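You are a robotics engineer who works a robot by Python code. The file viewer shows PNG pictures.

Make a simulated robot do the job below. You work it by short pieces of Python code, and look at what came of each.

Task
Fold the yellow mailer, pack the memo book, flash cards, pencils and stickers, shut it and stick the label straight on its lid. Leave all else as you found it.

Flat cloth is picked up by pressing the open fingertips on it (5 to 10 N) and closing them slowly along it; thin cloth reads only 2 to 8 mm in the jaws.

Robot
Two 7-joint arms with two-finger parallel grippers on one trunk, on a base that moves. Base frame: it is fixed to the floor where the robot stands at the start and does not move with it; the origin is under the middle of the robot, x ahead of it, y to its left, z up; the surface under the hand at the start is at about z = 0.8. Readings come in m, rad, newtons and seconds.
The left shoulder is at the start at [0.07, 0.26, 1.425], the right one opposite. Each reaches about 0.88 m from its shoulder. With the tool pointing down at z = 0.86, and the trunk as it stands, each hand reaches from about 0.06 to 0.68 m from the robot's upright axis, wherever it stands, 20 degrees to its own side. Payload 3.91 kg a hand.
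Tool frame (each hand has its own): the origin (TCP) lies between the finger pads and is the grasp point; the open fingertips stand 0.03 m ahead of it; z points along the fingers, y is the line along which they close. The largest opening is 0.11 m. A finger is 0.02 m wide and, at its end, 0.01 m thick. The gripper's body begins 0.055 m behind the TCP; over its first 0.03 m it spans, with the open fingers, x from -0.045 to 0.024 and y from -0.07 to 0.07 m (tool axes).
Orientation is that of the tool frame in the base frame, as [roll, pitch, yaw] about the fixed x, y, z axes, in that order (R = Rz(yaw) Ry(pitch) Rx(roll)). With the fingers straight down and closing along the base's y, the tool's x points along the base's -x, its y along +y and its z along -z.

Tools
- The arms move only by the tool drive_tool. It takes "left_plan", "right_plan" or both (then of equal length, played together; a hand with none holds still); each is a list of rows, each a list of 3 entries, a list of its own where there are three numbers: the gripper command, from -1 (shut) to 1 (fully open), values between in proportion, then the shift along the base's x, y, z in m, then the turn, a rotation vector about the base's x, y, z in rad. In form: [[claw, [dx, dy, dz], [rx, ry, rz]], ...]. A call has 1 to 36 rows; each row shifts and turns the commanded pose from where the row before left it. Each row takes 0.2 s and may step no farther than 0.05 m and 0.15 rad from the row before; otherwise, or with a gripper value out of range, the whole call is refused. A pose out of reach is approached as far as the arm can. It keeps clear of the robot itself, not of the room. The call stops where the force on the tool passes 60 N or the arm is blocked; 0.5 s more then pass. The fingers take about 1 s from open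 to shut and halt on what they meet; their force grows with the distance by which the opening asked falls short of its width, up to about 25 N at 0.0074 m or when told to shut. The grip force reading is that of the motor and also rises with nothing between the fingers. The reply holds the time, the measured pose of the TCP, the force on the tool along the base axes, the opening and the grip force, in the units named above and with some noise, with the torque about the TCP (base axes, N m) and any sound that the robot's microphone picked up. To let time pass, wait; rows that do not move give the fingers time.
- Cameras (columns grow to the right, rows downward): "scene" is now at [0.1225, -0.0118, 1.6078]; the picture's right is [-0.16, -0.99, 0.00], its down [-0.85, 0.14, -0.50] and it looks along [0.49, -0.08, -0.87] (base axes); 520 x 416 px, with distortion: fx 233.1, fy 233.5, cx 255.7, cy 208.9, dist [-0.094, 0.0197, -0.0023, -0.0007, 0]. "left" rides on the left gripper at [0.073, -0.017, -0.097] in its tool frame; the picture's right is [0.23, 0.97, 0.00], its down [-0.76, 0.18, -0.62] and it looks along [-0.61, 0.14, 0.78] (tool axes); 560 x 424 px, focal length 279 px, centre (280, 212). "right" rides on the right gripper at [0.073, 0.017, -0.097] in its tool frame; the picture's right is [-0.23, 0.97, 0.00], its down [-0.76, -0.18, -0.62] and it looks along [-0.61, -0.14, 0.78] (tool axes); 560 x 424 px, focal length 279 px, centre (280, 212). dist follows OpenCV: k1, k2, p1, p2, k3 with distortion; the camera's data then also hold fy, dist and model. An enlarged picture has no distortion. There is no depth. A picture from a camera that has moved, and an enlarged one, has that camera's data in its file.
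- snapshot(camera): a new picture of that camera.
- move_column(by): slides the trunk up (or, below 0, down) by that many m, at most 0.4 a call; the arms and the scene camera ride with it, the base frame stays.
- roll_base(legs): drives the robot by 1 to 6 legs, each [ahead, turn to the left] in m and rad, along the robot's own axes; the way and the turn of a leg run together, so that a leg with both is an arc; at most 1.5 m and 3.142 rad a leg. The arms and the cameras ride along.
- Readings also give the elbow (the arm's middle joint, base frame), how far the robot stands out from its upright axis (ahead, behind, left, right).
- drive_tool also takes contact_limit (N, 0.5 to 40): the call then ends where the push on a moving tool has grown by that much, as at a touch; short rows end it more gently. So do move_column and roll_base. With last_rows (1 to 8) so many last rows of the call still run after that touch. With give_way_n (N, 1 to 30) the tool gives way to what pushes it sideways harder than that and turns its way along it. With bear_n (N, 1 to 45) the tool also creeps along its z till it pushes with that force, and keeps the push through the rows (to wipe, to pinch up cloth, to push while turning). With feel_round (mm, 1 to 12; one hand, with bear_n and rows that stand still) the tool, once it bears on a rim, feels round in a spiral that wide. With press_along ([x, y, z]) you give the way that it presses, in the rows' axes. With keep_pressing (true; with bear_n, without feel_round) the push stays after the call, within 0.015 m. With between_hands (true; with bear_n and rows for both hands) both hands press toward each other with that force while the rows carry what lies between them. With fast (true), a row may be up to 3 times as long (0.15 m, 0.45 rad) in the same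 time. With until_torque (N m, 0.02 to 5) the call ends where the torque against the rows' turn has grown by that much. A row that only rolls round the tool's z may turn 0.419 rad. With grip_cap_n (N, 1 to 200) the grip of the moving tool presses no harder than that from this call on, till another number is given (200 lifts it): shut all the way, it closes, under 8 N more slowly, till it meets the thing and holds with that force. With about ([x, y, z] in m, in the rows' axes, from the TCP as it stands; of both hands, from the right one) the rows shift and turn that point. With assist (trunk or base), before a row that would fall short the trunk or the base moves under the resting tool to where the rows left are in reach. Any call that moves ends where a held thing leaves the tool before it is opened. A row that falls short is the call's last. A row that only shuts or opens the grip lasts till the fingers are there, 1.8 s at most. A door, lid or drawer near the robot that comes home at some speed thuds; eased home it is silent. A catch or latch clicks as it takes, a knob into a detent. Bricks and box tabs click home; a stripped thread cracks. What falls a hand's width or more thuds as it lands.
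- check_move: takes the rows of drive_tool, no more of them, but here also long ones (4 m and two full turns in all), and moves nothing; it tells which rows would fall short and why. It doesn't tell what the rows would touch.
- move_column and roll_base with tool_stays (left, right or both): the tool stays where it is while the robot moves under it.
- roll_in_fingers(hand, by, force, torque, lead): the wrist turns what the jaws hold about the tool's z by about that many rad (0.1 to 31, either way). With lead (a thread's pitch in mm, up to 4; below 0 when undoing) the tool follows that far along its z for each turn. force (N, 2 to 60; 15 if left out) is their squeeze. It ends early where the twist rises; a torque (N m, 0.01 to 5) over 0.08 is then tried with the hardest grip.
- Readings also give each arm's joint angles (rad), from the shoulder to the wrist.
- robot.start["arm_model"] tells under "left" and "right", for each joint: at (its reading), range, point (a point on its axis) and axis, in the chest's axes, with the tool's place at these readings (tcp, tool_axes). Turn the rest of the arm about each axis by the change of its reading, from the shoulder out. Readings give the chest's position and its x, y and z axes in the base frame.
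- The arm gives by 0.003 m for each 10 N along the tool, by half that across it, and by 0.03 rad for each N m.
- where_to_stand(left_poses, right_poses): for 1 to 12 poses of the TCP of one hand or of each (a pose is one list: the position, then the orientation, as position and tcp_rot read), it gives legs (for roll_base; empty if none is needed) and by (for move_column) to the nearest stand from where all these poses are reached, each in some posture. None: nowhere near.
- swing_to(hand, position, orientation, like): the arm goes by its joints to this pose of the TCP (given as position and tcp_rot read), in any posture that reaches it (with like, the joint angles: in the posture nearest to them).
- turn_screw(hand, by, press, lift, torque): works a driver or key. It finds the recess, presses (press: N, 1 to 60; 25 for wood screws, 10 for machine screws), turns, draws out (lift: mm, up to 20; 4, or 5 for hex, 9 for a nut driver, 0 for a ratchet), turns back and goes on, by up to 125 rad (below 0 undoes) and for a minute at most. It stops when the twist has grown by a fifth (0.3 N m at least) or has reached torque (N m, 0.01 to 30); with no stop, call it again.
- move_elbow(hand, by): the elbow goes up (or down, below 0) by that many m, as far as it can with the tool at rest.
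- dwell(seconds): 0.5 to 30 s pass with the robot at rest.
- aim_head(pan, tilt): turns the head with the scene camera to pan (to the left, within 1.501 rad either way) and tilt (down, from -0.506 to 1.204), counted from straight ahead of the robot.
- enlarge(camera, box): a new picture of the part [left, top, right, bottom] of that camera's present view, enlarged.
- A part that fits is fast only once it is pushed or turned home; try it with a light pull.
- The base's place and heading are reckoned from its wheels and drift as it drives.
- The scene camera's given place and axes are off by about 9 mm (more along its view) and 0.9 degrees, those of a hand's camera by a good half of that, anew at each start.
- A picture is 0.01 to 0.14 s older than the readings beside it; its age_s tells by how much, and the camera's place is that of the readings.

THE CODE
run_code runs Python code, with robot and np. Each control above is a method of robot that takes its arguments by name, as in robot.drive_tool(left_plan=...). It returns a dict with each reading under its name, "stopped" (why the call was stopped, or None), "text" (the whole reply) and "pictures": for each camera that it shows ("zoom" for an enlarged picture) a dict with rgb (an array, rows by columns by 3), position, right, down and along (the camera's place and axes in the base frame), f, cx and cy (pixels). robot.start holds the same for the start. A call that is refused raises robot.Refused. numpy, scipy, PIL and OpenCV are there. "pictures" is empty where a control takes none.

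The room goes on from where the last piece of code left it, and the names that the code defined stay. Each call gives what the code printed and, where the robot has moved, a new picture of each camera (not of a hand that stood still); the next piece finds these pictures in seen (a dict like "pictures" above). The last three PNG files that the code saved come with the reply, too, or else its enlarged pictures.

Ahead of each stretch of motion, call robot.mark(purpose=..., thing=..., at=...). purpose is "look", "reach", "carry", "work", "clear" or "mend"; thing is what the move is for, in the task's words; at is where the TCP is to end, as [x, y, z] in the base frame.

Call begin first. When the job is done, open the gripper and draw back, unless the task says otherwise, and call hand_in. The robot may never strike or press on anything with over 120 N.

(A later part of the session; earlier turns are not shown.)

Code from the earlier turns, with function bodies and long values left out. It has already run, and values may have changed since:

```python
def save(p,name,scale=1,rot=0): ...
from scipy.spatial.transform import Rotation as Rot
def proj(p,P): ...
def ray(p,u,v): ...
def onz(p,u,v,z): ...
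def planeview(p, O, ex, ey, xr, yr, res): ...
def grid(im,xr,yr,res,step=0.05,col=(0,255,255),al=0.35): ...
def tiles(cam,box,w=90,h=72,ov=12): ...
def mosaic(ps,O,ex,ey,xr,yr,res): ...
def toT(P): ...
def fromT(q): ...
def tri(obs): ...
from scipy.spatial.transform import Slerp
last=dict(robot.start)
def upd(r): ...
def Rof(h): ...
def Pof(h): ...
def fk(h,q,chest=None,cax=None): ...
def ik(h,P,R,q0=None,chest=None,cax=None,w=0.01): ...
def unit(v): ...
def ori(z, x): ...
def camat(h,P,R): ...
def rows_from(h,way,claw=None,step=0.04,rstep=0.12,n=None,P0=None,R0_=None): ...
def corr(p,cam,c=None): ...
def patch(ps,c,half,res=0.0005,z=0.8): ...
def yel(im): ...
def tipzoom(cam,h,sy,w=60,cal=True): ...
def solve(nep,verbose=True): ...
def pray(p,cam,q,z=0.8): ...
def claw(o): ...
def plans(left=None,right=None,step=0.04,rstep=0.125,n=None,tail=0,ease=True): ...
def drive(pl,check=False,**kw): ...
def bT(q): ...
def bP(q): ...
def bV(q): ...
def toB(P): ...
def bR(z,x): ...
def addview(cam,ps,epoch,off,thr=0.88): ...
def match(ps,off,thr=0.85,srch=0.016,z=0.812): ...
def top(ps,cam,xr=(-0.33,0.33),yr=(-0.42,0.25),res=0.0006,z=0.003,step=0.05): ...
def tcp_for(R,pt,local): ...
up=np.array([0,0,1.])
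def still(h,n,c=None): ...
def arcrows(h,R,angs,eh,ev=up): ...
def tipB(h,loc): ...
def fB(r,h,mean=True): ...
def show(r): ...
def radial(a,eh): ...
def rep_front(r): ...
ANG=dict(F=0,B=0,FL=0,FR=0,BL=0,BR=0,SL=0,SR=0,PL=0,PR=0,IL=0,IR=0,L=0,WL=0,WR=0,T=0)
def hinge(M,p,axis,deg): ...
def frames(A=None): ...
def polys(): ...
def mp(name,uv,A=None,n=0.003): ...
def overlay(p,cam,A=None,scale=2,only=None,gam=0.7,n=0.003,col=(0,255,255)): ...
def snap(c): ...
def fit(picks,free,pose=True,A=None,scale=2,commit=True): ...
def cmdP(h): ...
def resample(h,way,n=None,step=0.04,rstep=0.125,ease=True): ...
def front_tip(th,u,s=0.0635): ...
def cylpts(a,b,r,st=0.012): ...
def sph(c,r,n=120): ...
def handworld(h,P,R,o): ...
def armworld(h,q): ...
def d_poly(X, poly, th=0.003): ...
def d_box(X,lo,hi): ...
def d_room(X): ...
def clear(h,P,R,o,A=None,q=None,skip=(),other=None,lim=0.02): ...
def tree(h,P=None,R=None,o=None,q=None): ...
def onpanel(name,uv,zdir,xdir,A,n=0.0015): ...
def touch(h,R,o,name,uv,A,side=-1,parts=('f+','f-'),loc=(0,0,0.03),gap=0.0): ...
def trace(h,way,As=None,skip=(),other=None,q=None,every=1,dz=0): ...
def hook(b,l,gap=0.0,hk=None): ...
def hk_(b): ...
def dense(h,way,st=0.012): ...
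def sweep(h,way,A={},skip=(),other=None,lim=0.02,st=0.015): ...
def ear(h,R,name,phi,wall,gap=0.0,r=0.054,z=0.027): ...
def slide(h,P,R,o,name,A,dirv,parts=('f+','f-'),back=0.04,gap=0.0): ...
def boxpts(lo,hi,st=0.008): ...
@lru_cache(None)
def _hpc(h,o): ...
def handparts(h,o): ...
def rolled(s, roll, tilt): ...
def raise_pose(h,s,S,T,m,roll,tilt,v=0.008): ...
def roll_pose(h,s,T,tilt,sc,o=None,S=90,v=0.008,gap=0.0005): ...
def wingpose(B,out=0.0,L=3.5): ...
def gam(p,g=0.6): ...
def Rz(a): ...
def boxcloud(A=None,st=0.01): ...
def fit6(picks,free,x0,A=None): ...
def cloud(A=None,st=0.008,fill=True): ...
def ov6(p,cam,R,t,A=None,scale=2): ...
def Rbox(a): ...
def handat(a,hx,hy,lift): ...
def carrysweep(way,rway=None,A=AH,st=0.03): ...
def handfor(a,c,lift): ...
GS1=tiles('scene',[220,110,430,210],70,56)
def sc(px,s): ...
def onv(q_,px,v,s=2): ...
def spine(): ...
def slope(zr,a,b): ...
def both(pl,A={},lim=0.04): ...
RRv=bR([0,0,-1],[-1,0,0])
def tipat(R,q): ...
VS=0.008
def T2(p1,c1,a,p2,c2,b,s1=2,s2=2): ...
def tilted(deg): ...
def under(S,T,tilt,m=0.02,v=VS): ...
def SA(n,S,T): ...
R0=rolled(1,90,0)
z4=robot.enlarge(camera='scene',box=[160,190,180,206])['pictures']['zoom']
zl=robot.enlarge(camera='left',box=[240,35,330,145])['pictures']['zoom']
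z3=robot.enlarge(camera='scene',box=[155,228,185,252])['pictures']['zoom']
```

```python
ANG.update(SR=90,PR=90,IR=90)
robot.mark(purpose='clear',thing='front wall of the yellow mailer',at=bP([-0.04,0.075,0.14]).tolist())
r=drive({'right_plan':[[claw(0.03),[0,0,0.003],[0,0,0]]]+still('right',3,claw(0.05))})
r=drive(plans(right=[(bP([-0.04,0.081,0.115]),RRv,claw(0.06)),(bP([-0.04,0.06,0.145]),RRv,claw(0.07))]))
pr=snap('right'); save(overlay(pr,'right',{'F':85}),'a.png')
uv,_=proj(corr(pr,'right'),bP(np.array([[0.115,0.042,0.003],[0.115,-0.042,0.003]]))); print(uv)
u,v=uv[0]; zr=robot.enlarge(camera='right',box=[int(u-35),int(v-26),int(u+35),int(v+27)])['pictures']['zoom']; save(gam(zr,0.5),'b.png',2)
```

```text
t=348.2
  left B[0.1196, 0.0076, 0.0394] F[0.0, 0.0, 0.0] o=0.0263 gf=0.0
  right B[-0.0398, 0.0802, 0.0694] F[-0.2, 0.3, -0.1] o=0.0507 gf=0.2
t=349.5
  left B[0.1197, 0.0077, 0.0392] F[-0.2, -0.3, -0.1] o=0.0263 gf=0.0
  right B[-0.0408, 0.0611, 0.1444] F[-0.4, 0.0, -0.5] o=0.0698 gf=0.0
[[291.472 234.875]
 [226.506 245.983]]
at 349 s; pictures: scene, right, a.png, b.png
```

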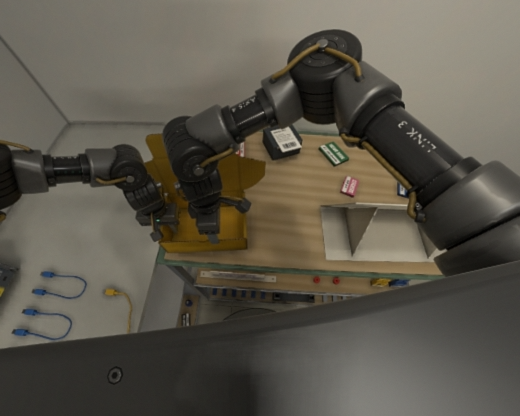

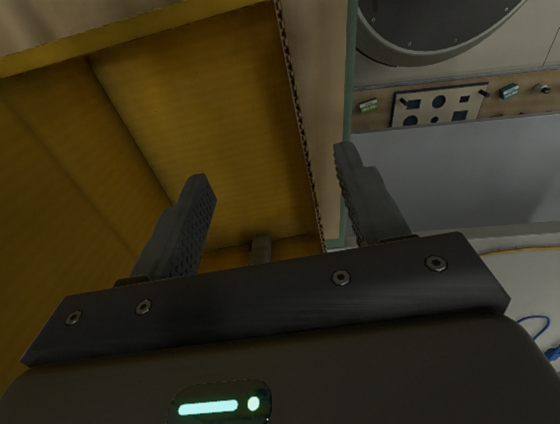

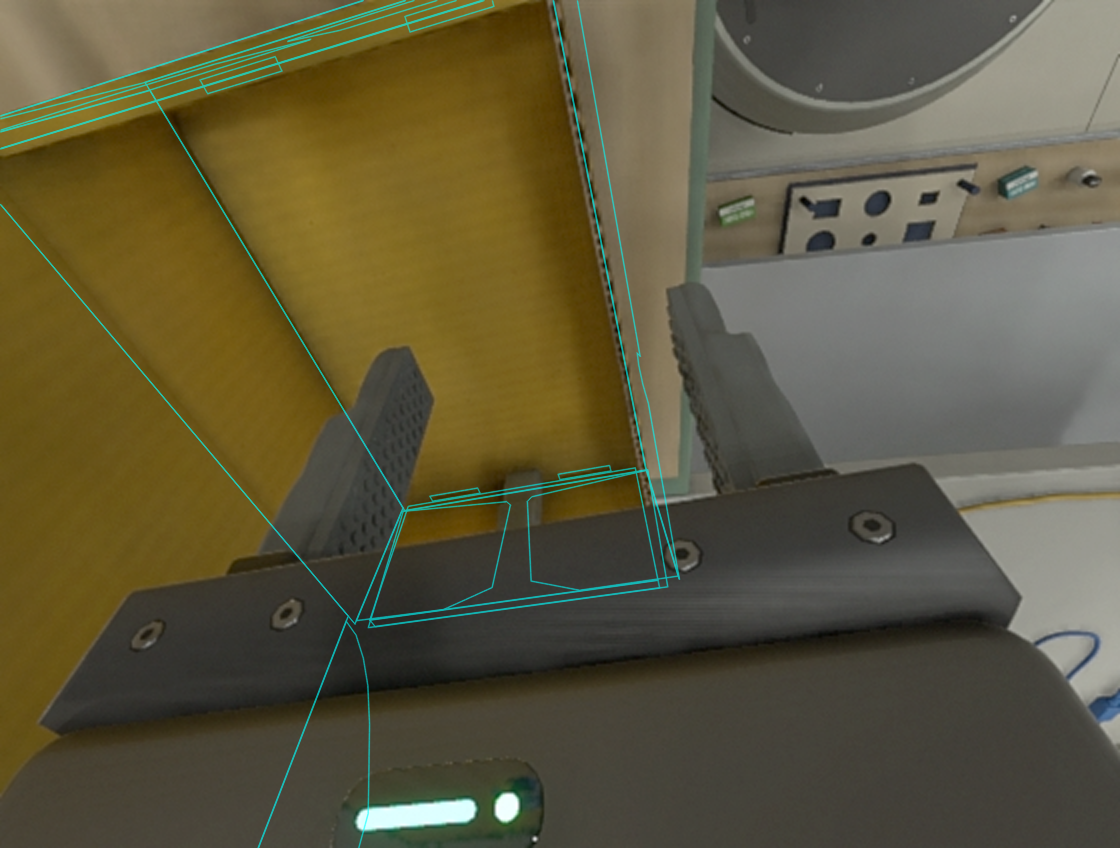

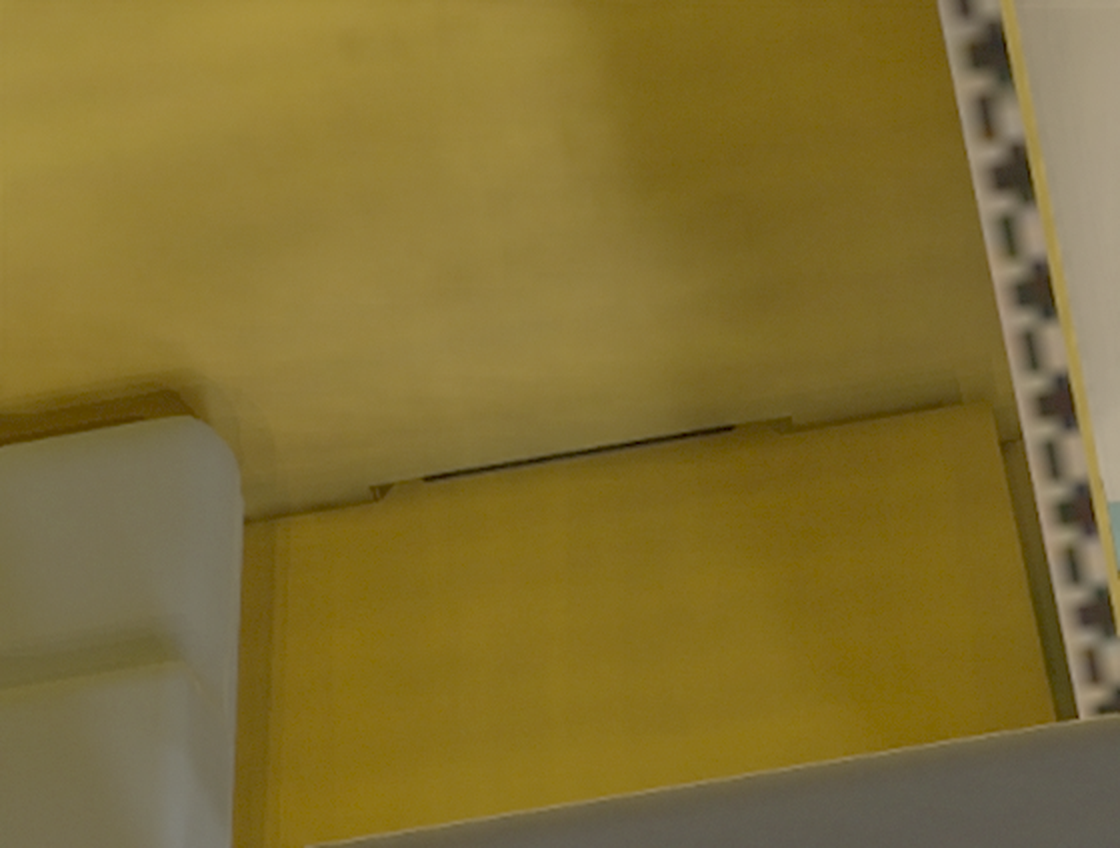

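```python
robot.mark(purpose='clear',thing='second side wall of the yellow mailer',at=bP([0.118,VS,0.15]).tolist())
r=drive(plans(left=[(bP([0.120,VS,0.06]),R0,claw(0.032)),(bP([0.120,VS,0.125]),R0,claw(0.032)),(bP([0.112,VS,0.15]),R0,claw(0.032))]),check=True)
plf=snap('left'); save(overlay(plf,'left',{'F':85}),'a.png')
uv,_=proj(corr(plf,'left'),bP(np.array([[-0.115,0.042,0.003],[-0.115,-0.042,0.003]]))); print(uv)
u,v=uv[1]; u=max(u,36); zl=robot.enlarge(camera='left',box=[int(u-35),int(v-36),int(u+35),int(v+36)])['pictures']['zoom']; save(gam(zl,0.45),'b.png',2)
uv,_=proj(corr(pr,'right'),bP(np.array([[0.115,0.0,0.003]]))); u,v=uv[0]
zr=robot.enlarge(camera='right',box=[int(u-62),int(v-45),int(u+62),int(v+45)])['pictures']['zoom']; save(gam(zr,0.5),'c.png',2)
```

```text
t=350.7
  left B[0.1149, 0.0111, 0.1516] F[0.6, -0.4, 0.7] o=0.0312 gf=0.0
  right B[-0.0409, 0.0611, 0.1441] F[-1.1, 0.4, 0.1] o=0.0698 gf=0.0
[[-38.06  -30.023]
 [  7.973  96.572]]
at 351 s; pictures: scene, left, a.png, b.png, c.png
```

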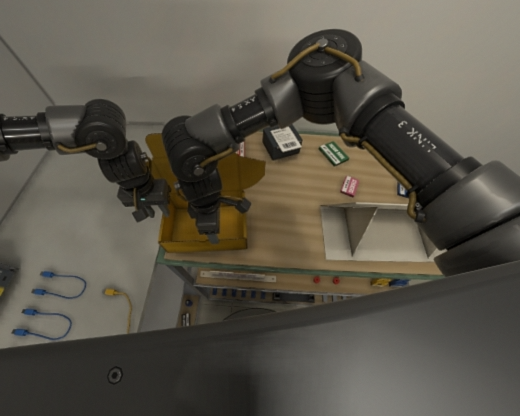

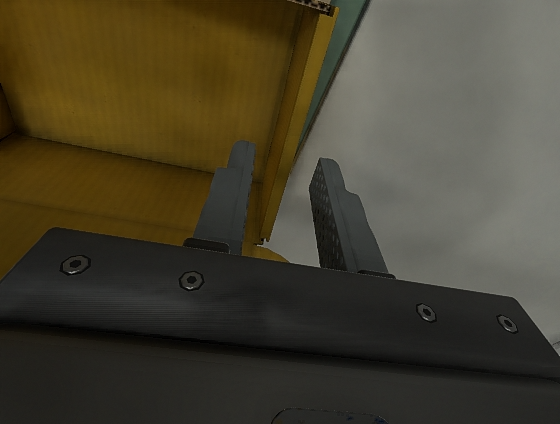

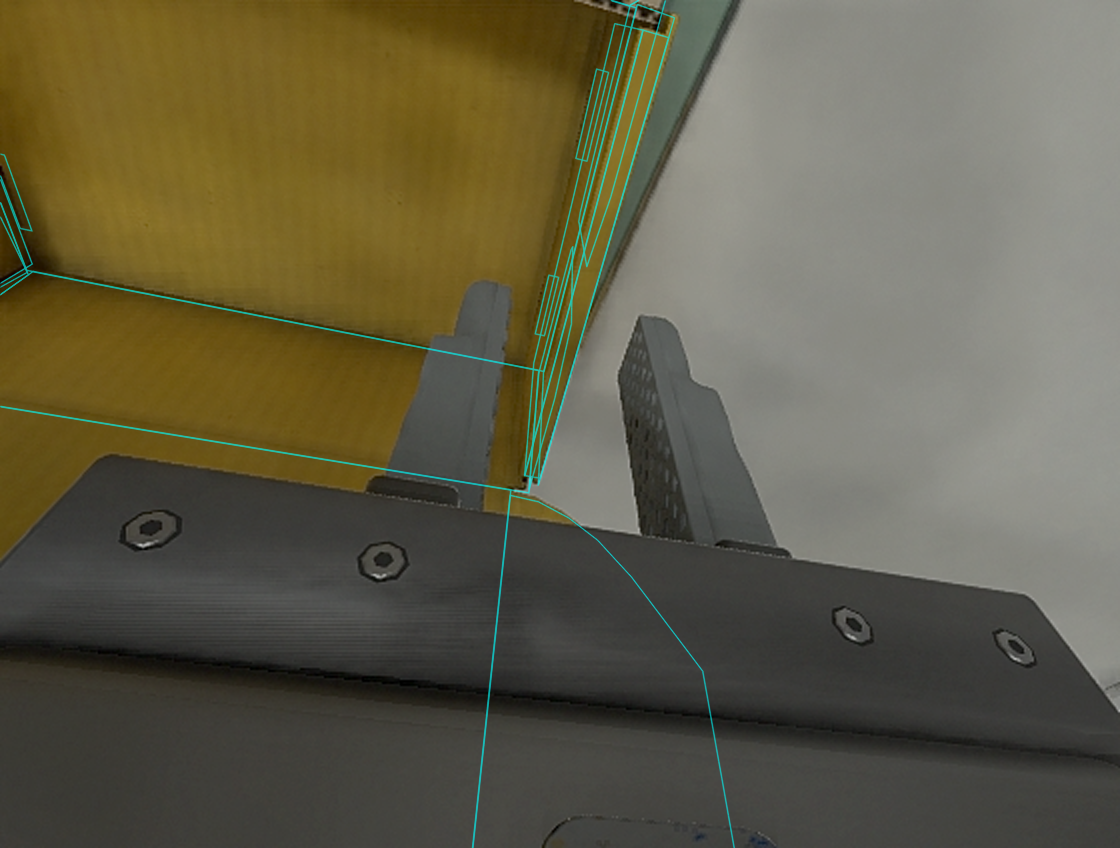

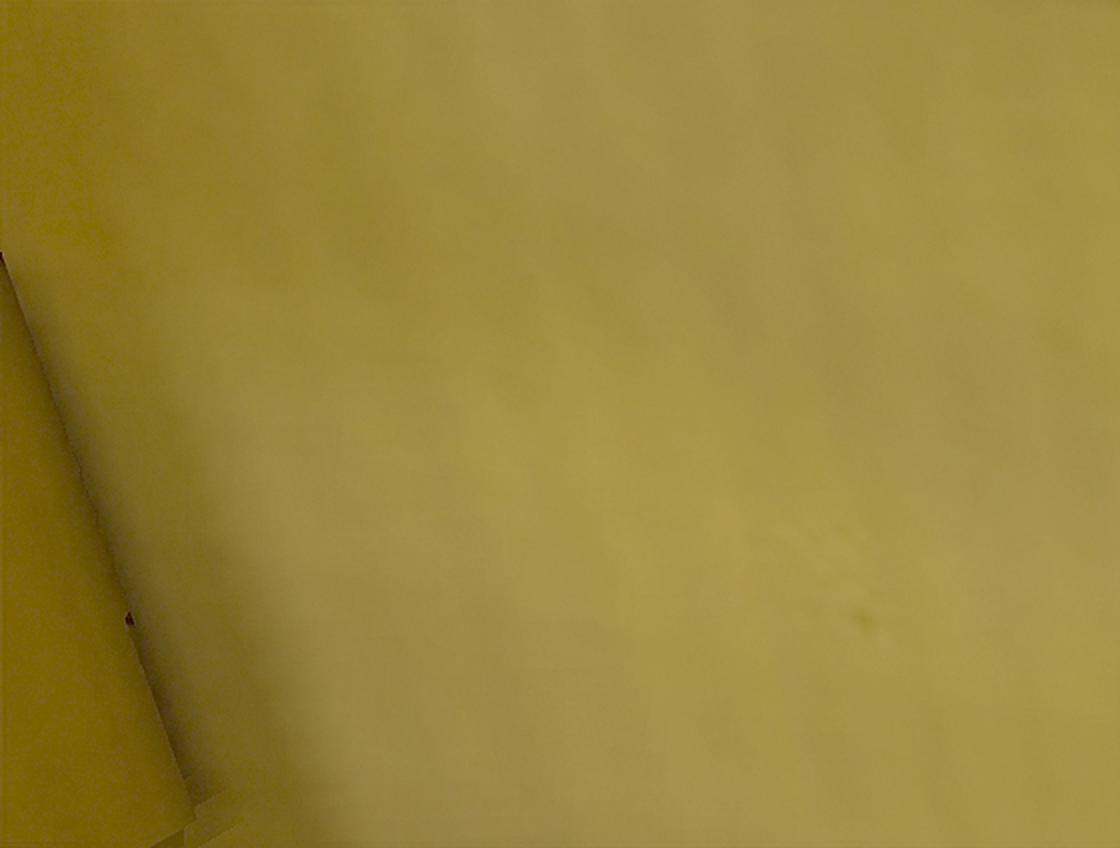

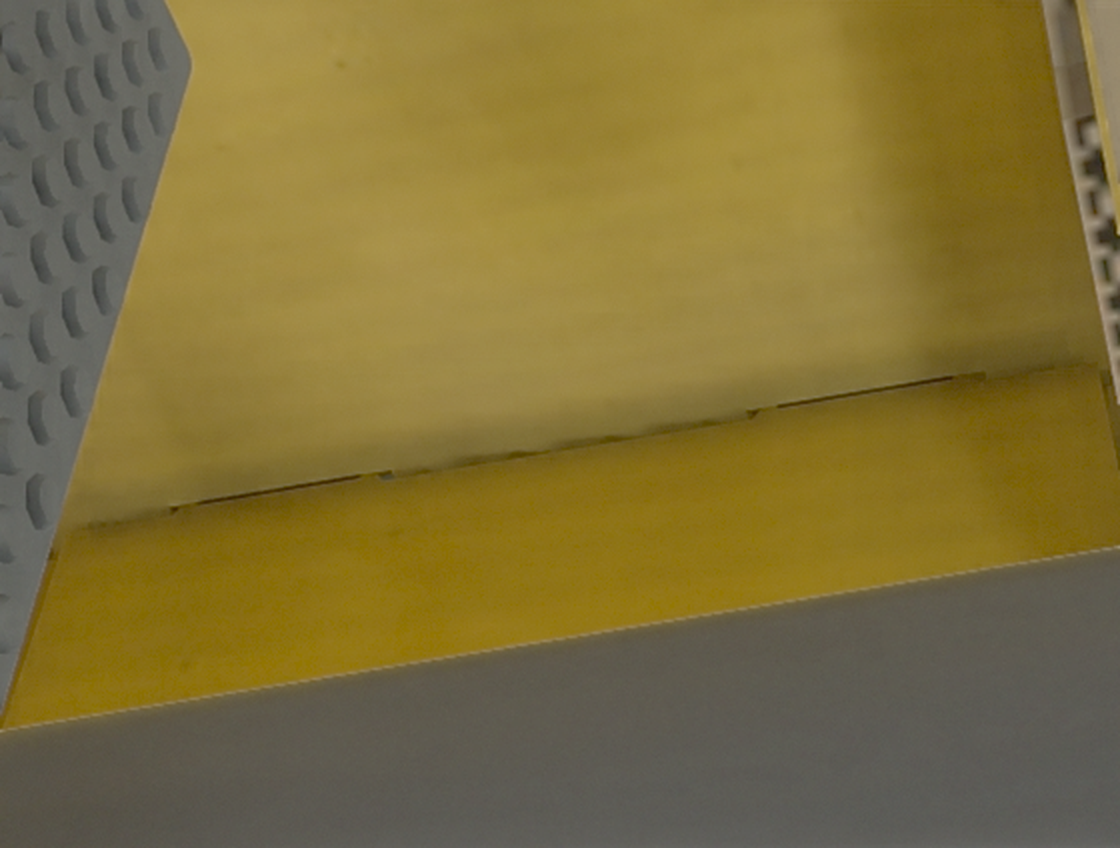

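```python
def topT(ps,cam,xr,yr,z,res=0.0004,step=0.02):
    O=fromT([0,0,z]); im=mosaic([corr(p,cam) for p in ps],O,fromT([1,0,z])-O,fromT([0,1,z])-O,xr,yr,res)
    return grid((255*(im/255.)**0.75).astype('u1'),xr,yr,res,step,al=0.2)
GS2=tiles('scene',[255,115,375,205],64,52)
save(topT(GS2,'scene',(-0.28,0.14),(0.55,0.92),0.809),'a.png')
save(topT(GS1,'scene',(-0.02,0.36),(0.52,0.74),0.809),'b.png')
save(topT(GS1,'scene',(-0.46,-0.08),(0.64,0.96),0.809),'c.png')
```

```text
at 351 s; pictures: a.png, b.png, c.png
```

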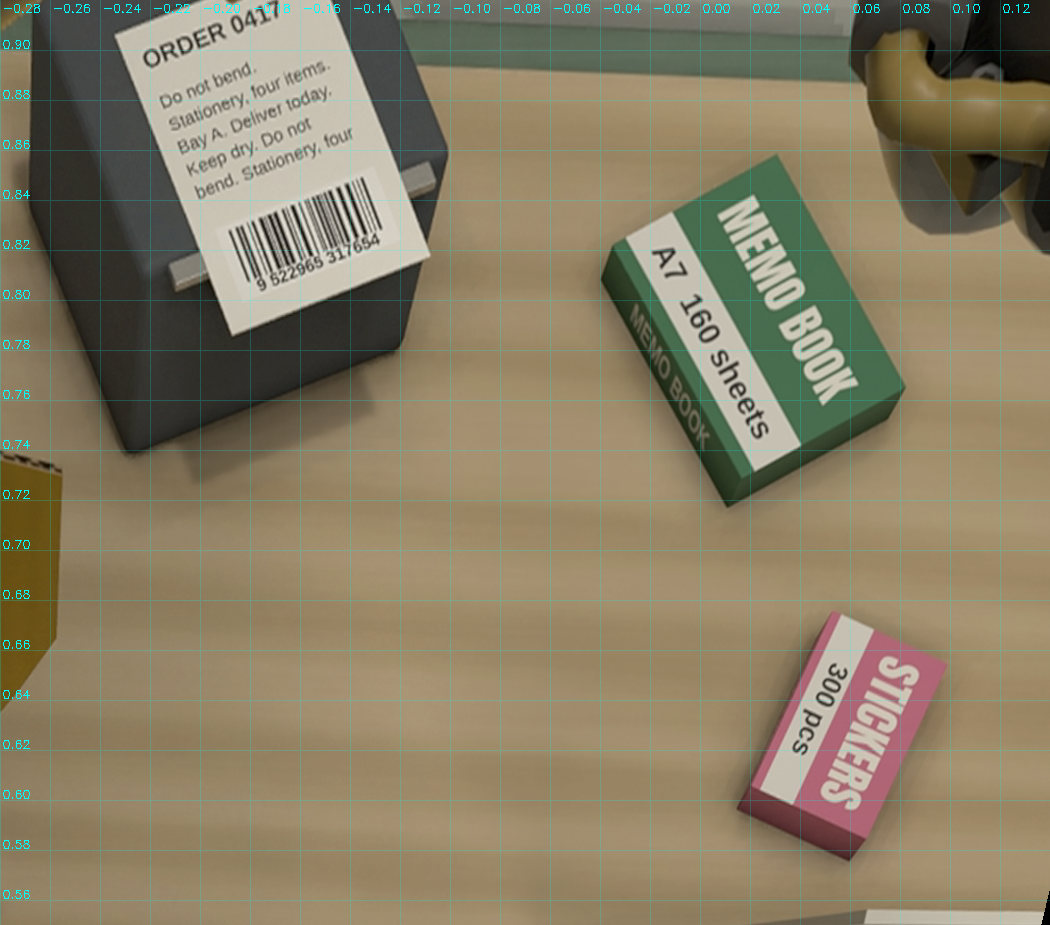

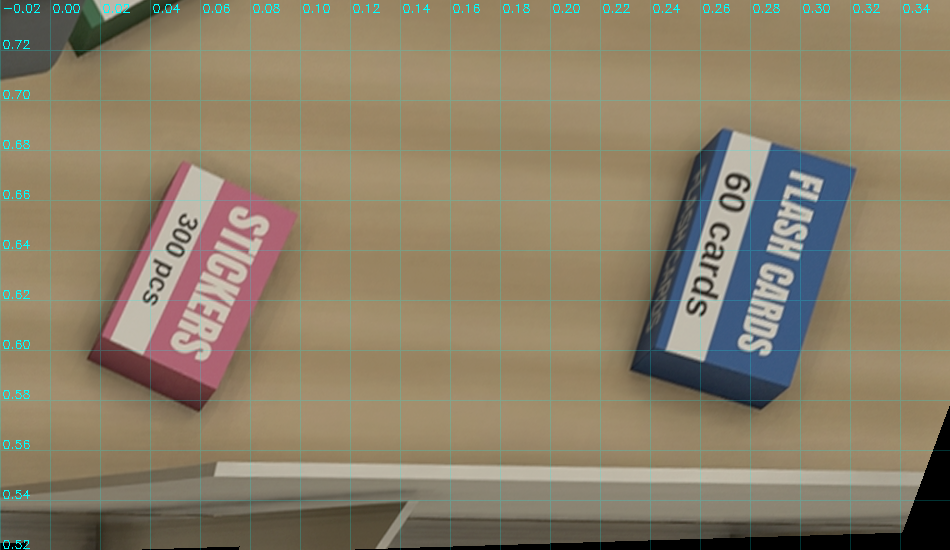

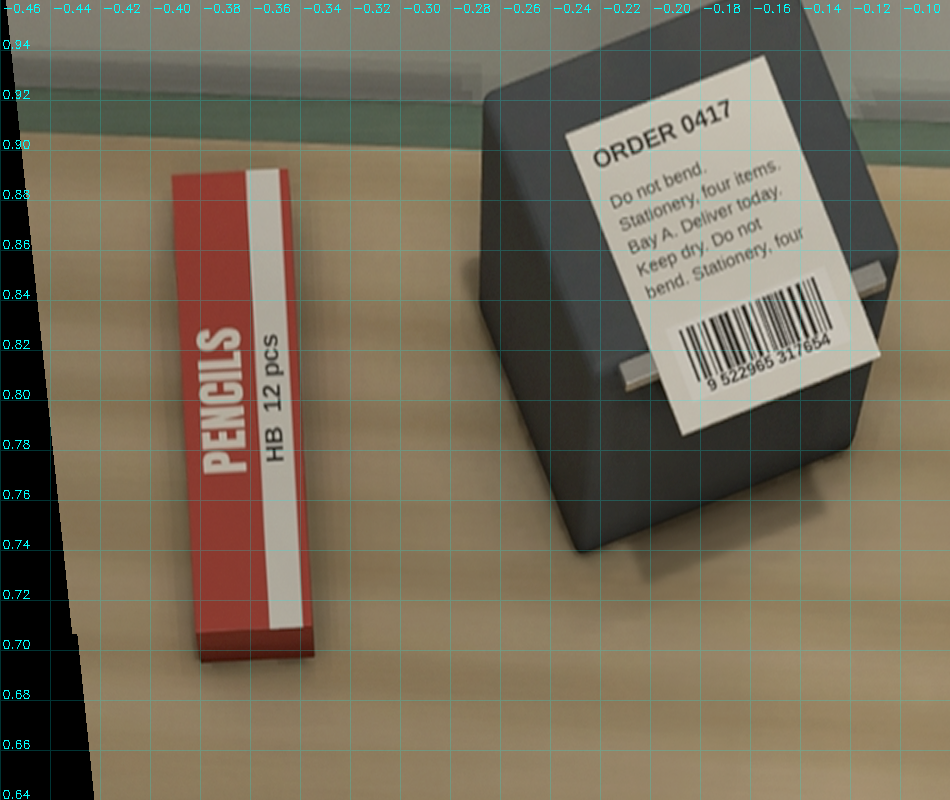

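```python
C1=toT(corr(GS1[0],'scene')['position']); C2=toT(corr(GS2[0],'scene')['position']); print(C1,C2)
def px2T(px,x0,y1): px=np.array(px,float); return np.stack([x0+px[...,0]*0.0004,y1-px[...,1]*0.0004],-1)
def item(tp,pairs,x0,y1,C):
    T=px2T(tp,x0,y1); k=np.mean([np.linalg.norm(px2T(b,x0,y1)-C[:2])/np.linalg.norm(T[i]-C[:2]) for i,b in pairs]); h=(C[2]-0.809)*(1-k)
    X=C[:2]+(T-C[:2])*k; e1=(X[1]-X[0]+X[2]-X[3])/2; e2=(X[0]-X[3]+X[1]-X[2])/2
    return dict(c=X.mean(0),w=np.linalg.norm(e1),l=np.linalg.norm(e2),h=h,a=(np.arctan2(e1[1],e1[0])+np.arctan2(e2[1],e2[0])-np.pi/2)/2)
IT={'memo book':item([(612,246),(777,155),(905,388),(741,478)],[(0,(601,279)),(3,(727,507)),(2,(888,420))],-0.28,0.92,C2),
 'stickers':item([(834,611),(948,663),(866,838),(752,787)],[(3,(737,808)),(2,(850,861))],-0.28,0.92,C2),
 'flash cards':item([(722,128),(857,168),(790,386),(655,346)],[(3,(630,370)),(2,(761,409)),(0,(695,157))],-0.02,0.74,C1),
 'pencils':item([(172,175),(288,169),(313,625),(196,632)],[(3,(200,662)),(2,(314,656))],-0.46,0.96,C1)}
for k,v in IT.items(): print(k,{a:np.round(b,4).tolist() for a,b in v.items()},round(np.degrees(v['a']),1))
pts,_=fk('right',np.array(last['right_joint angles'])); print(np.round(toT(pts),3)); print(np.linalg.norm(np.diff(pts,axis=0),axis=1))
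```

```text
[-0.283  0.118  1.496] [-0.283  0.117  1.495]
memo book {'c': [0.0177, 0.7804], 'w': 0.0737, 'l': 0.1042, 'h': 0.013, 'a': 0.5039} 28.9
stickers {'c': [0.0536, 0.6206], 'w': 0.0491, 'l': 0.076, 'h': 0.0127, 'a': -0.4307} -24.7
flash cards {'c': [0.2712, 0.6269], 'w': 0.0552, 'l': 0.0894, 'h': 0.0136, 'a': -0.2931} -16.8
pencils {'c': [-0.3615, 0.7859], 'w': 0.0457, 'l': 0.1791, 'h': 0.0141, 'a': 0.0547} 3.1
[[-0.093  0.098  1.308]
 [-0.021  0.111  1.308]
 [-0.063  0.217  1.311]
 [-0.186  0.453  1.305]
 [-0.394  0.387  1.221]
 [-0.394  0.387  1.144]
 [-0.394  0.387  1.089]
 [-0.394  0.387  0.954]]
[0.072 0.114 0.267 0.234 0.078 0.055 0.135]
at 351 s; pictures: none, as the robot has not moved
```

```python
ANG.update(F=85,B=84.5)
def pickpose(k,off=0.0,tilt=0,cam=1,zt=0.0045):
    v=IT[k]; a=v['a']; e2=np.array([-np.sin(a),np.cos(a),0]); t=np.radians(tilt)
    R=ori(e2*np.sin(t)-np.array([0,0,1])*np.cos(t),cam*e2)
    return tcp_for(R,fromT([*(v['c']-off*e2[:2]),0.809+zt+0.01*np.sin(t)]),[0,0,0.03]),R
Rfar=bR([0,0,-1],[0,-1,0]); RRv=bR([0,0,-1],[-1,0,0])
PK={'memo book':pickpose('memo book',0.025),'flash cards':pickpose('flash cards',0.025),'pencils':pickpose('pencils',0.02),'stickers':pickpose('stickers',0.0)}
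PL={'memo book':(bP([0.052,0.025,0.0375]),Rfar),'flash cards':(bP([-0.06,0.025,0.0375]),Rfar),'pencils':(bP([0.02,-0.005,0.051]),RRv)}
def pose6(P,R): return list(map(float,P))+Rot.from_matrix(R).as_euler('xyz').tolist()
print(robot.where_to_stand(right_poses=[pose6(*p) for p in list(PK.values())+list(PL.values())])['text'])
def withbase(dh,dz=0,d=(0,0)):
    O=np.array([0.1505,0.2194,0]); C=np.array(base0[0]); A=np.array(base0[1]).T
    last['chest position']=(O+Rz(dh)@(C-O)+[0,0,dz]+fromT([d[0],d[1],0])-fromT([0,0,0])).tolist(); last['chest axes']=(Rz(dh)@A).T.tolist()
base0=(list(last['chest position']),[list(a) for a in last['chest axes']])
for dh in (0.35,0.55,0.75):
    withbase(dh); print('heading +',dh)
    for k,(P,R) in list(PK.items())+list(PL.items()):
        best=None
        for q0 in ([1.4,0.3,-1.9,1.0,-1.1,0,0.3],[1.4,1.0,-1.9,1.0,-1.1,0,0.3]):
            q,e=ik('right',P,R,np.array(q0)); 
            if best is None or e<best[1]-1e-3: best=(q,e)
        q,e=best; print('  ',k,q.round(2),'%.3f'%e,toT(fk('right',q)[0][3]).round(2),clear('right',P,R,0.075,{},q,('base',),None,0.025)[:4])
withbase(0)
```

```text
legs: [[0.0, 0.524]]
by: -0.2
heading + 0.35
   memo book [ 1.45  0.84 -2.54  0.86 -0.6   0.53 -1.2 ] 0.000 [0.03 0.55 1.25] []
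   flash cards [ 1.24  1.46 -2.16  1.14 -0.69  0.31 -0.91] 0.000 [0.22 0.43 1.27] []
   pencils [ 1.31  0.08 -2.54  0.3  -0.78  0.74 -0.39] 0.083 [-0.25  0.5   1.19] [(23, 'body', 'disp')]
   stickers [ 1.35  1.27 -2.06  1.52 -0.86 -0.04 -0.35] 0.000 [0.16 0.48 1.26] []
   memo book [ 1.34 -0.02 -1.95  1.37 -1.16 -0.16  0.27] 0.000 [-0.29  0.49  1.21] [(3, 'body', 'PR'), (4, 'f-', 'IR'), (6, 'body', 'IR'), (7, 'f-', 'PR')]
   flash cards [ 1.34  0.26 -1.98  1.76 -1.15 -0.31  0.35] 0.000 [-0.2   0.53  1.21] [(0, 'f+', 'IL'), (0, 'f+', 'PL'), (3, 'body', 'PL'), (3, 'f+', 'FL')]
   pencils [ 1.25  0.12 -1.71  1.41 -1.34 -0.28  1.71] 0.000 [-0.24  0.51  1.18] [(15, 'j5', 'T')]
heading + 0.55
   memo book [ 1.44  1.19 -2.43  1.02 -0.64  0.4  -1.29] 0.000 [0.04 0.57 1.26] []
   flash cards [ 1.03  1.65 -2.3   1.18 -0.33  0.41 -0.74] 0.000 [0.18 0.46 1.29] []
   pencils [ 1.38  0.4  -2.41  0.61 -0.8   0.57 -0.37] 0.001 [-0.25  0.57  1.22] [(23, 'body', 'disp')]
   stickers [ 1.24  1.56 -2.07  1.62 -0.74 -0.04 -0.37] 0.000 [0.15 0.49 1.28] []
   memo book [ 1.34  0.23 -1.94  1.62 -1.16 -0.25  0.44] 0.000 [-0.31  0.53  1.21] [(3, 'body', 'PR'), (4, 'f-', 'IR'), (6, 'body', 'IR'), (7, 'f-', 'PR')]
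   flash cards [ 1.32  0.49 -2.    1.95 -1.13 -0.4   0.49] 0.000 [-0.23  0.57  1.21] [(0, 'f+', 'IL'), (0, 'f+', 'PL'), (3, 'body', 'PL'), (3, 'f+', 'FL')]
   pencils [ 1.26  0.38 -1.75  1.67 -1.3  -0.32  1.91] 0.000 [-0.26  0.55  1.19] [(5, 'fore', 'T'), (14, 'j5', 'T')]
heading + 0.75
   memo book [ 1.21  1.49 -2.23  1.09 -0.61  0.38 -1.34] 0.000 [0.02 0.57 1.27] []
   flash cards [ 1.83  2.07 -2.54  0.95 -0.87  0.3  -1.31] 0.001 [0.16 0.43 1.24] []
   pencils [ 1.38  0.82 -2.15  0.96 -0.89  0.28 -0.43] 0.000 [-0.22  0.62  1.24] [(23, 'body', 'disp')]
   stickers [ 1.12  1.78 -2.2   1.64 -0.5   0.02 -0.36] 0.000 [0.1  0.52 1.31] []
   memo book [ 1.33  0.48 -1.96  1.83 -1.14 -0.33  0.59] 0.000 [-0.34  0.57  1.21] [(3, 'body', 'PR'), (4, 'f-', 'IR'), (6, 'body', 'IR'), (7, 'f-', 'PR')]
   flash cards [ 1.3   0.72 -2.04  2.12 -1.09 -0.51  0.6 ] 0.000 [-0.26  0.6   1.21] [(0, 'f+', 'IL'), (0, 'f+', 'PL'), (3, 'body', 'PL'), (3, 'f+', 'FL')]
   pencils [ 1.27  0.63 -1.82  1.89 -1.24 -0.36  2.07] 0.000 [-0.29  0.59  1.2 ] [(1, 'fore', 'T'), (12, 'j5', 'T')]
at 351 s; pictures: scene
```

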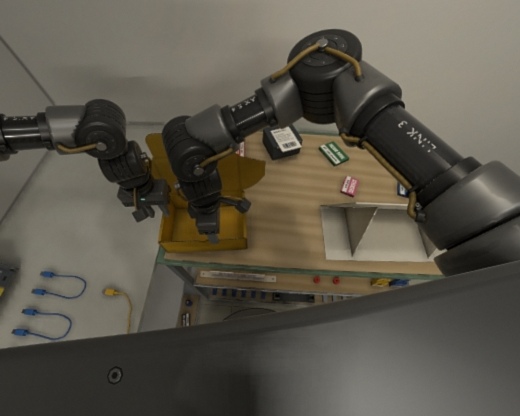

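```python
Rp=rolled(1,90,-6); Pp=tcp_for(Rp,bP([0.1185,0.004,0.087]),[0,0,0.03])
wl=[(Pof('left')+0.001*up,R0,claw(0.01),3),(Pp+0.02*up,Rp,-1,3),(Pp+0.005*up,Rp,-1,1.5)]
Pr=Pof('right'); Rr=Rof('right'); Rm=PK['memo book'][1]
sl=Slerp([0,1],Rot.from_matrix([Rr,Rm]))
wr=[(bP([-0.12,0.06,0.175]),sl(0.05).as_matrix()),(fromT([-0.16,0.47,1.02]),sl(0.4).as_matrix()),(fromT([-0.03,0.62,1.0]),Rm,claw(0.1))]
sweep('left',wl); sweep('right',wr,lim=0.03); pl=plans(left=wl,right=wr); both(pl)
robot.mark(purpose='work',thing='second side wall of the yellow mailer',at=Pp.tolist())
r=drive(pl,check=True)
r=drive({'left_plan':[[-1,(0.002*Rp[:,2]).tolist(),[0,0,0]]]*11},contact_limit=34)
print(tipB('left',[0,0,0.03]))
r=show(robot.dwell(seconds=6))
z3=robot.enlarge(camera='scene',box=[150,205,200,255])['pictures']['zoom']; save(gam(z3,0.6),'c.png',2)
```

```text
left ik 0.000 q [ 1.54  0.43 -1.95  1.82 -1.3  -0.15  2.87] [(2, 'f+', 'PR', 'seg2'), (2, 'f-', 'PR', 'seg2'), (5, 'f-', 'IR', 'seg2'), (6, 'f+', 'IR', 'seg2'), (6, 'f+', 'SR', 'seg2'), (7, 'f-', 'SR', 'seg2')]
right ik 0.000 q [ 1.85  0.59 -2.31  1.53 -1.    0.26 -0.96] []
hand to hand mm [64, 99, 130, 156, 183, 209, 232, 255, 272, 283, 294, 307, 321, 336, 352, 370, 386, 400, 408]
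t=356.2
  left B[0.1146, 0.001, 0.121] F[-0.2, 0.4, -0.2] o=0.0001 gf=19.4
  right B[-0.4255, -0.1408, 0.1934] F[-1.2, 0.0, 0.7] o=0.1001 gf=0.1
t=359.0 STOP: stopped in row 11 (left hand): the force on the tool changed by as much as was asked; the commanded pose now lies on the row's line, as far along as t
  left B[0.1146, 0.0005, 0.1155] F[0.8, -1.6, 3.9] o=0.0001 gf=19.2
  right B[-0.4255, -0.1405, 0.1937] F[0.7, -0.5, -0.6] o=0.1001 gf=0.1
  > heard: click, click
[0.118 0.001 0.086]
t=365.0
  left B[0.1146, 0.0007, 0.1155] F[0.5, -1.6, 5.8] o=0.0001 gf=19.1
  right B[-0.4256, -0.1405, 0.1935] F[0.1, 0.0, -0.1] o=0.1001 gf=0.0
at 365 s; pictures: scene, right, left, c.png
```

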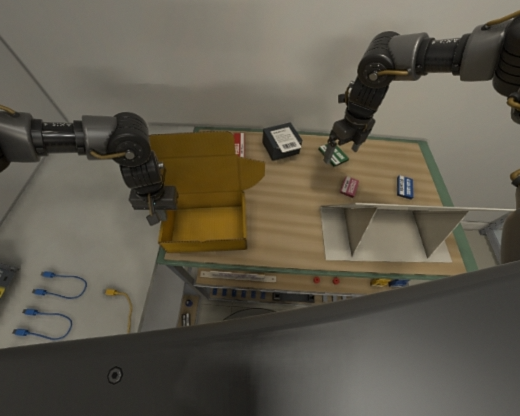

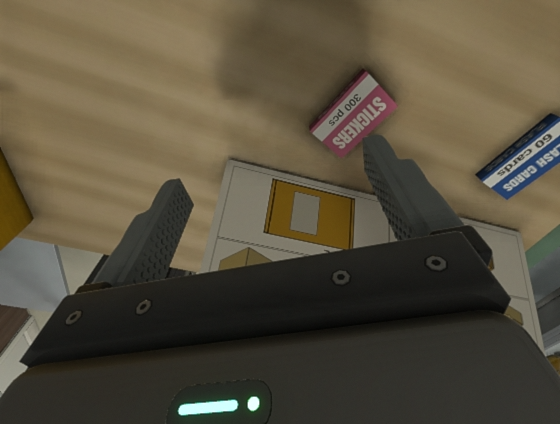

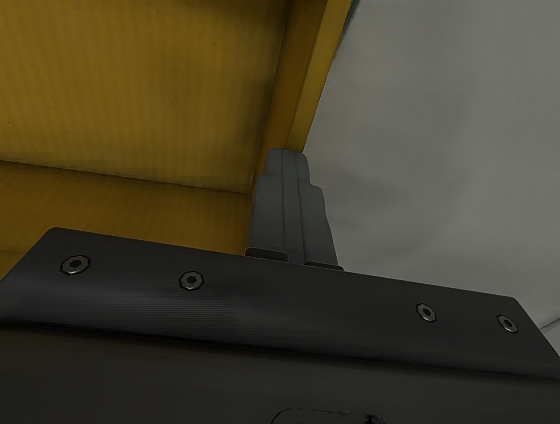

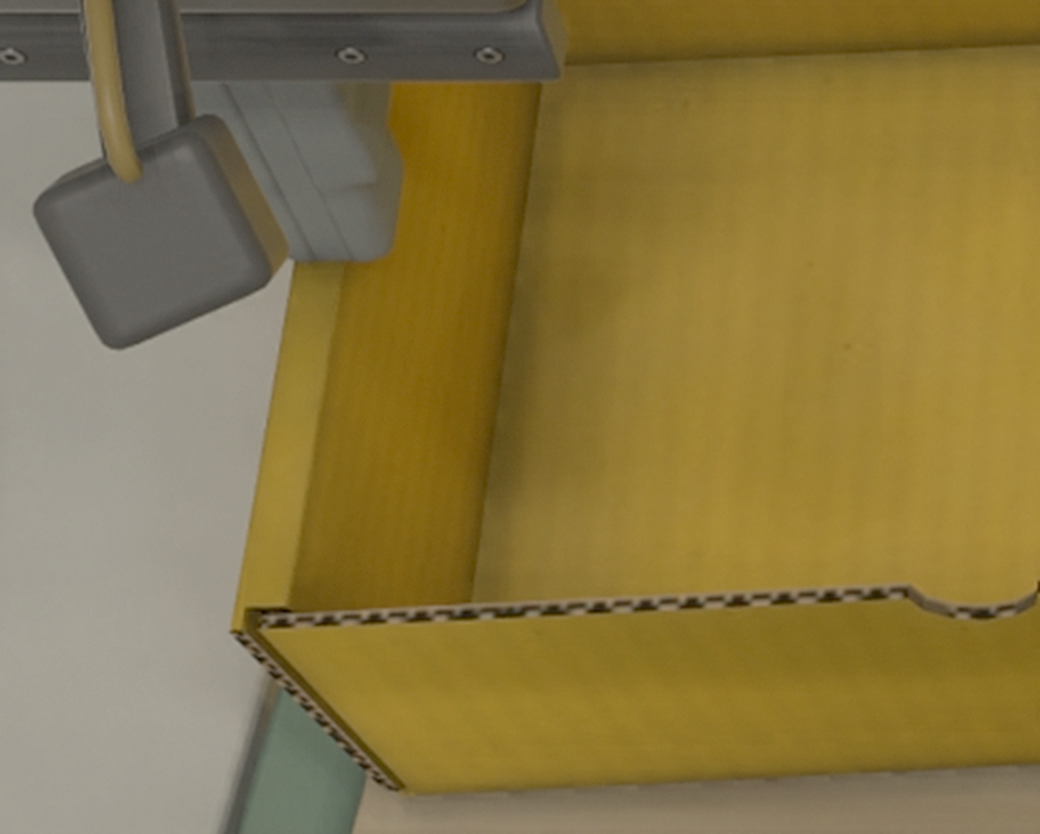

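```python
print(r['text'][:200])
robot.mark(purpose='clear',thing='second side wall of the yellow mailer',at=bP([0.09,0.004,0.16]).tolist())
r=drive(plans(left=[(Pof('left')+0.02*up,Rp,-1,1.5),(bP([0.095,0.006,0.16]),Rp,-1)]),check=True)
ps=snap('scene')
def zoomat(cam,P,w,p=None):
    p=p or snap(cam); u,v=proj(corr(p,cam),P)[0]; H,W=p['rgb'].shape[:2]; h=w*H/W
    x0=int(np.clip(u-w/2,0,W-w-1)); y0=int(np.clip(v-h/2,0,H-h-1))
    rr=robot.enlarge(camera=cam,box=[x0,y0,x0+int(w),y0+int(h)])
    if 'heard' in rr['text']: print(rr['text'])
    return rr['pictures']['zoom']
za=zoomat('scene',bP([0.118,0.076,0.085]),20,ps); zb=zoomat('scene',bP([-0.118,0.076,0.085]),20,ps)
save(np.hstack([gam(za,0.6),gam(zb,0.6)]),'c.png',1.3)
plf=snap('left'); zl=zoomat('left',bP([-0.115,-0.042,0.003]),70,plf); save(gam(zl,0.45),'b.png',2)
zl2=zoomat('left',bP([0.115,0.042,0.003]),90,plf); save(gam(zl2,0.45),'a.png',2)
```

```text
clock: 365.0
left_position: [0.6725, 0.2066, 0.9245]
left_tcp_rot: [3.04, 0.0, 2.621]
left_ft_force: [2.5, -0.4, 5.8]
left_mean force: [1.6, -0.36, 5.77]
left_ft_torque: [-0.01, -0.06, 0.01]
left_open
t=366.3
  left B[0.0942, 0.0063, 0.16] F[-0.5, 0.6, 0.3] o=0.0001 gf=19.3
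  right B[-0.4257, -0.1407, 0.1935] F[0.6, 0.1, 1.1] o=0.1001 gf=0.1
at 366 s; pictures: scene, left, c.png, b.png, a.png
```

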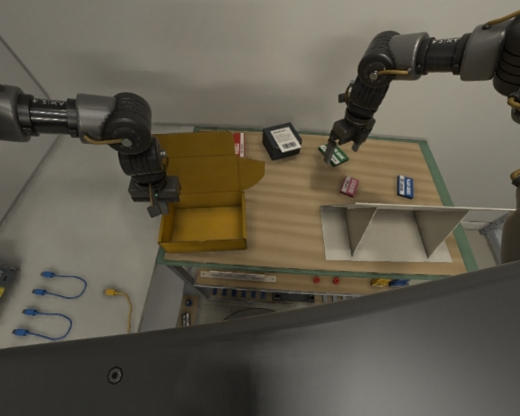

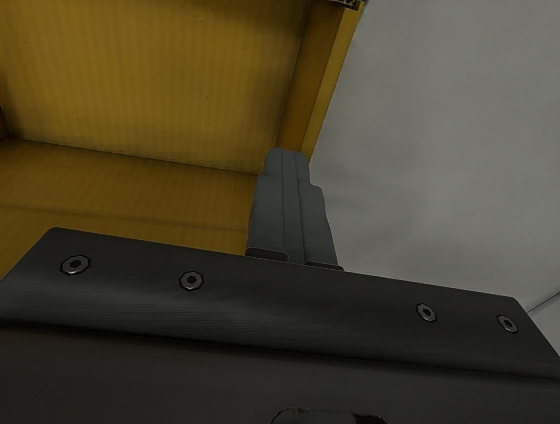

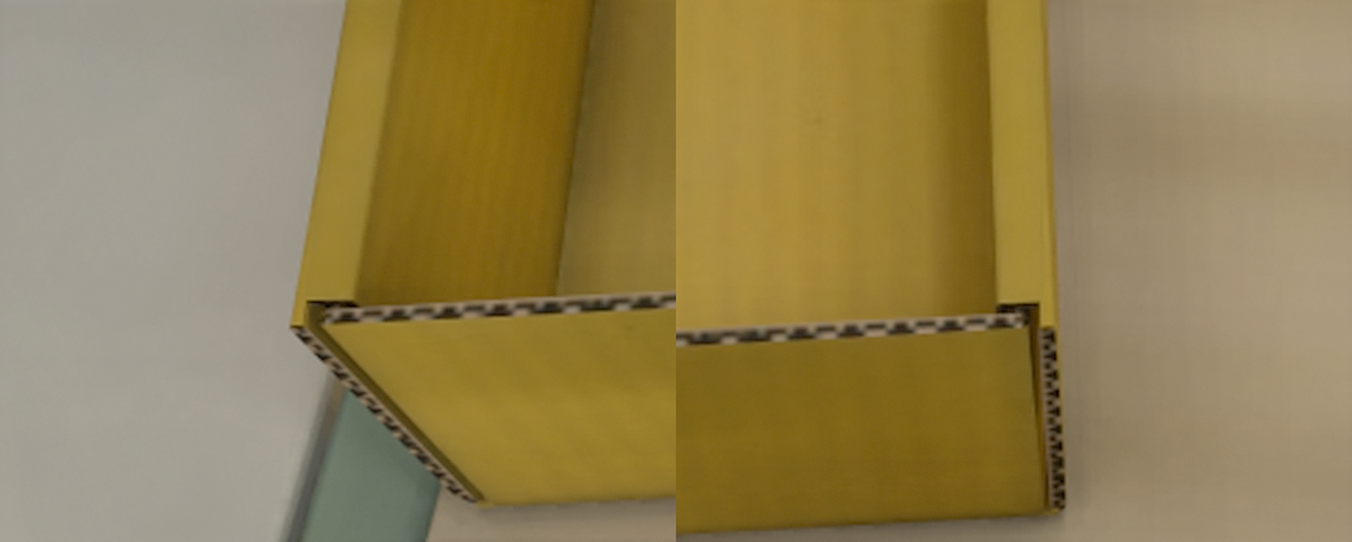

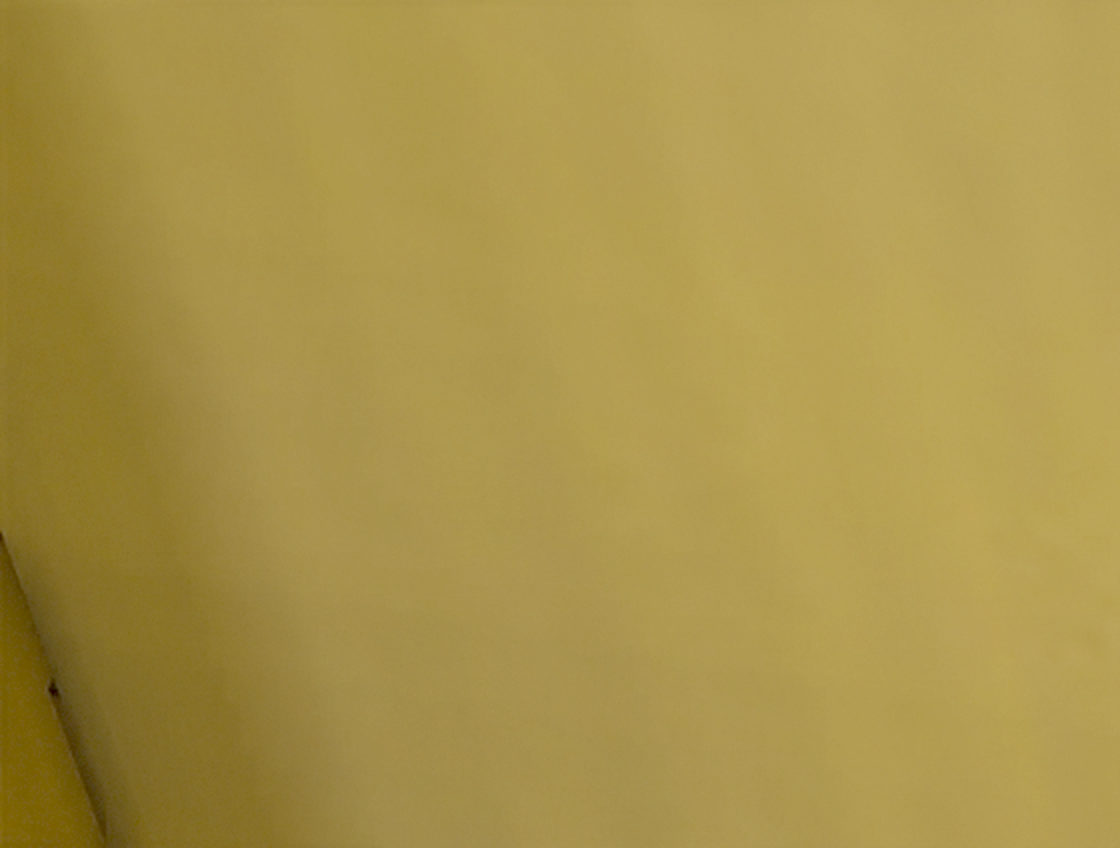

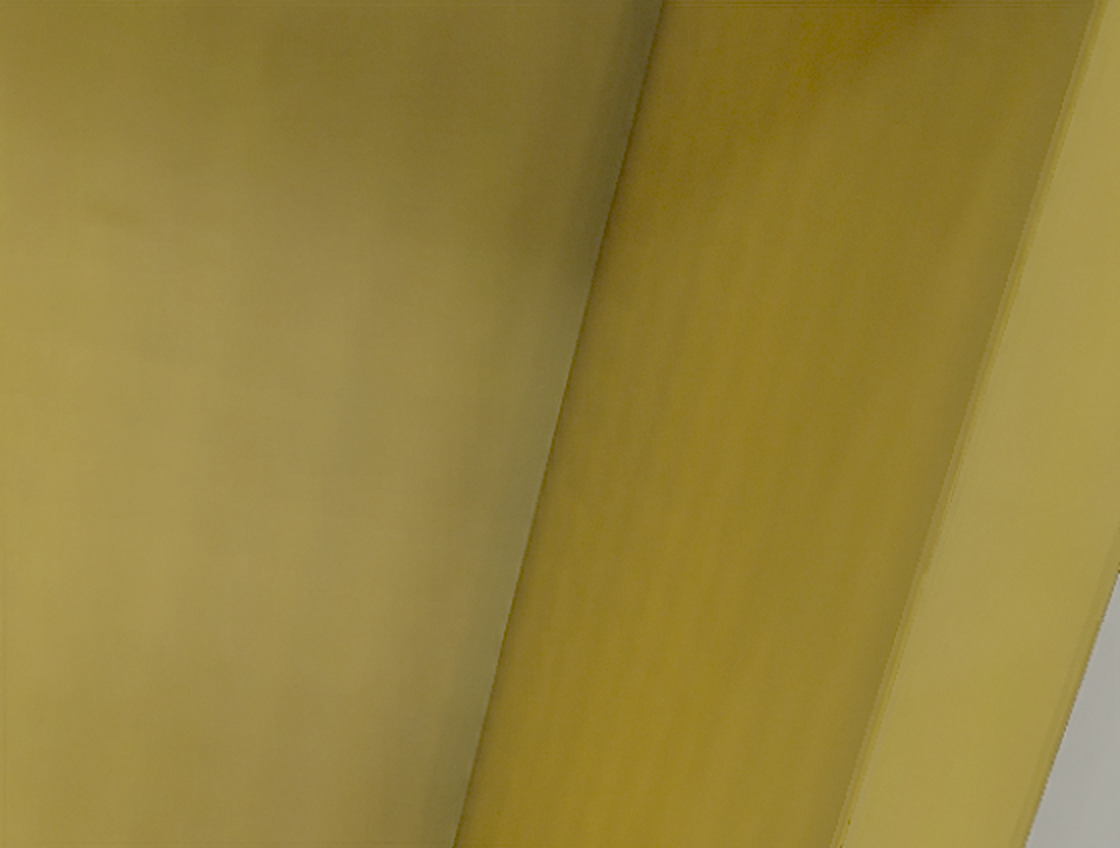

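```python
t=np.radians(9); Rq=bR([-np.sin(t),0,-np.cos(t)],[1,0,0]); Pq=tcp_for(Rq,bP([-0.1175,0.006,0.087]),[0,0,0.03])
sl=Slerp([0,1],Rot.from_matrix([Rof('left'),Rq]))
wl=[(bP([0.0,0.02,0.165]),sl(0.55).as_matrix(),-1),(Pq+0.025*up,Rq,-1),(Pq+0.005*up,Rq,-1,1.5)]
sweep('left',wl,other=tree('right'),lim=0.03)
robot.mark(purpose='work',thing='first side wall of the yellow mailer',at=Pq.tolist())
r=drive(plans(left=wl),check=True)
save(gam(zoomat('left',bP([-0.118,0.0,0.085]),200),0.6),'a.png',2)
print(tipB('left',[0,0,0.03]))
```

```text
left ik 0.000 q [ 1.58 -0.   -2.04  1.65 -0.94 -0.02  1.55] [(2, 'f+', 'PL', 'seg2'), (2, 'f-', 'PL', 'seg2'), (5, 'f+', 'IL', 'seg2'), (5, 'f-', 'IL', 'seg2'), (6, 'f+', 'SL', 'seg2'), (6, 'f-', 'SL', 'seg2'), (15, 'f-', 'FL', 'seg2')]
t=370.0
  left B[-0.1128, 0.0059, 0.122] F[-1.0, 0.1, 0.3] o=0.0001 gf=19.5
  right B[-0.4255, -0.1409, 0.1931] F[0.4, -0.1, 0.1] o=0.1001 gf=0.2
[-0.117  0.006  0.092]
at 370 s; pictures: scene, left, a.png
```

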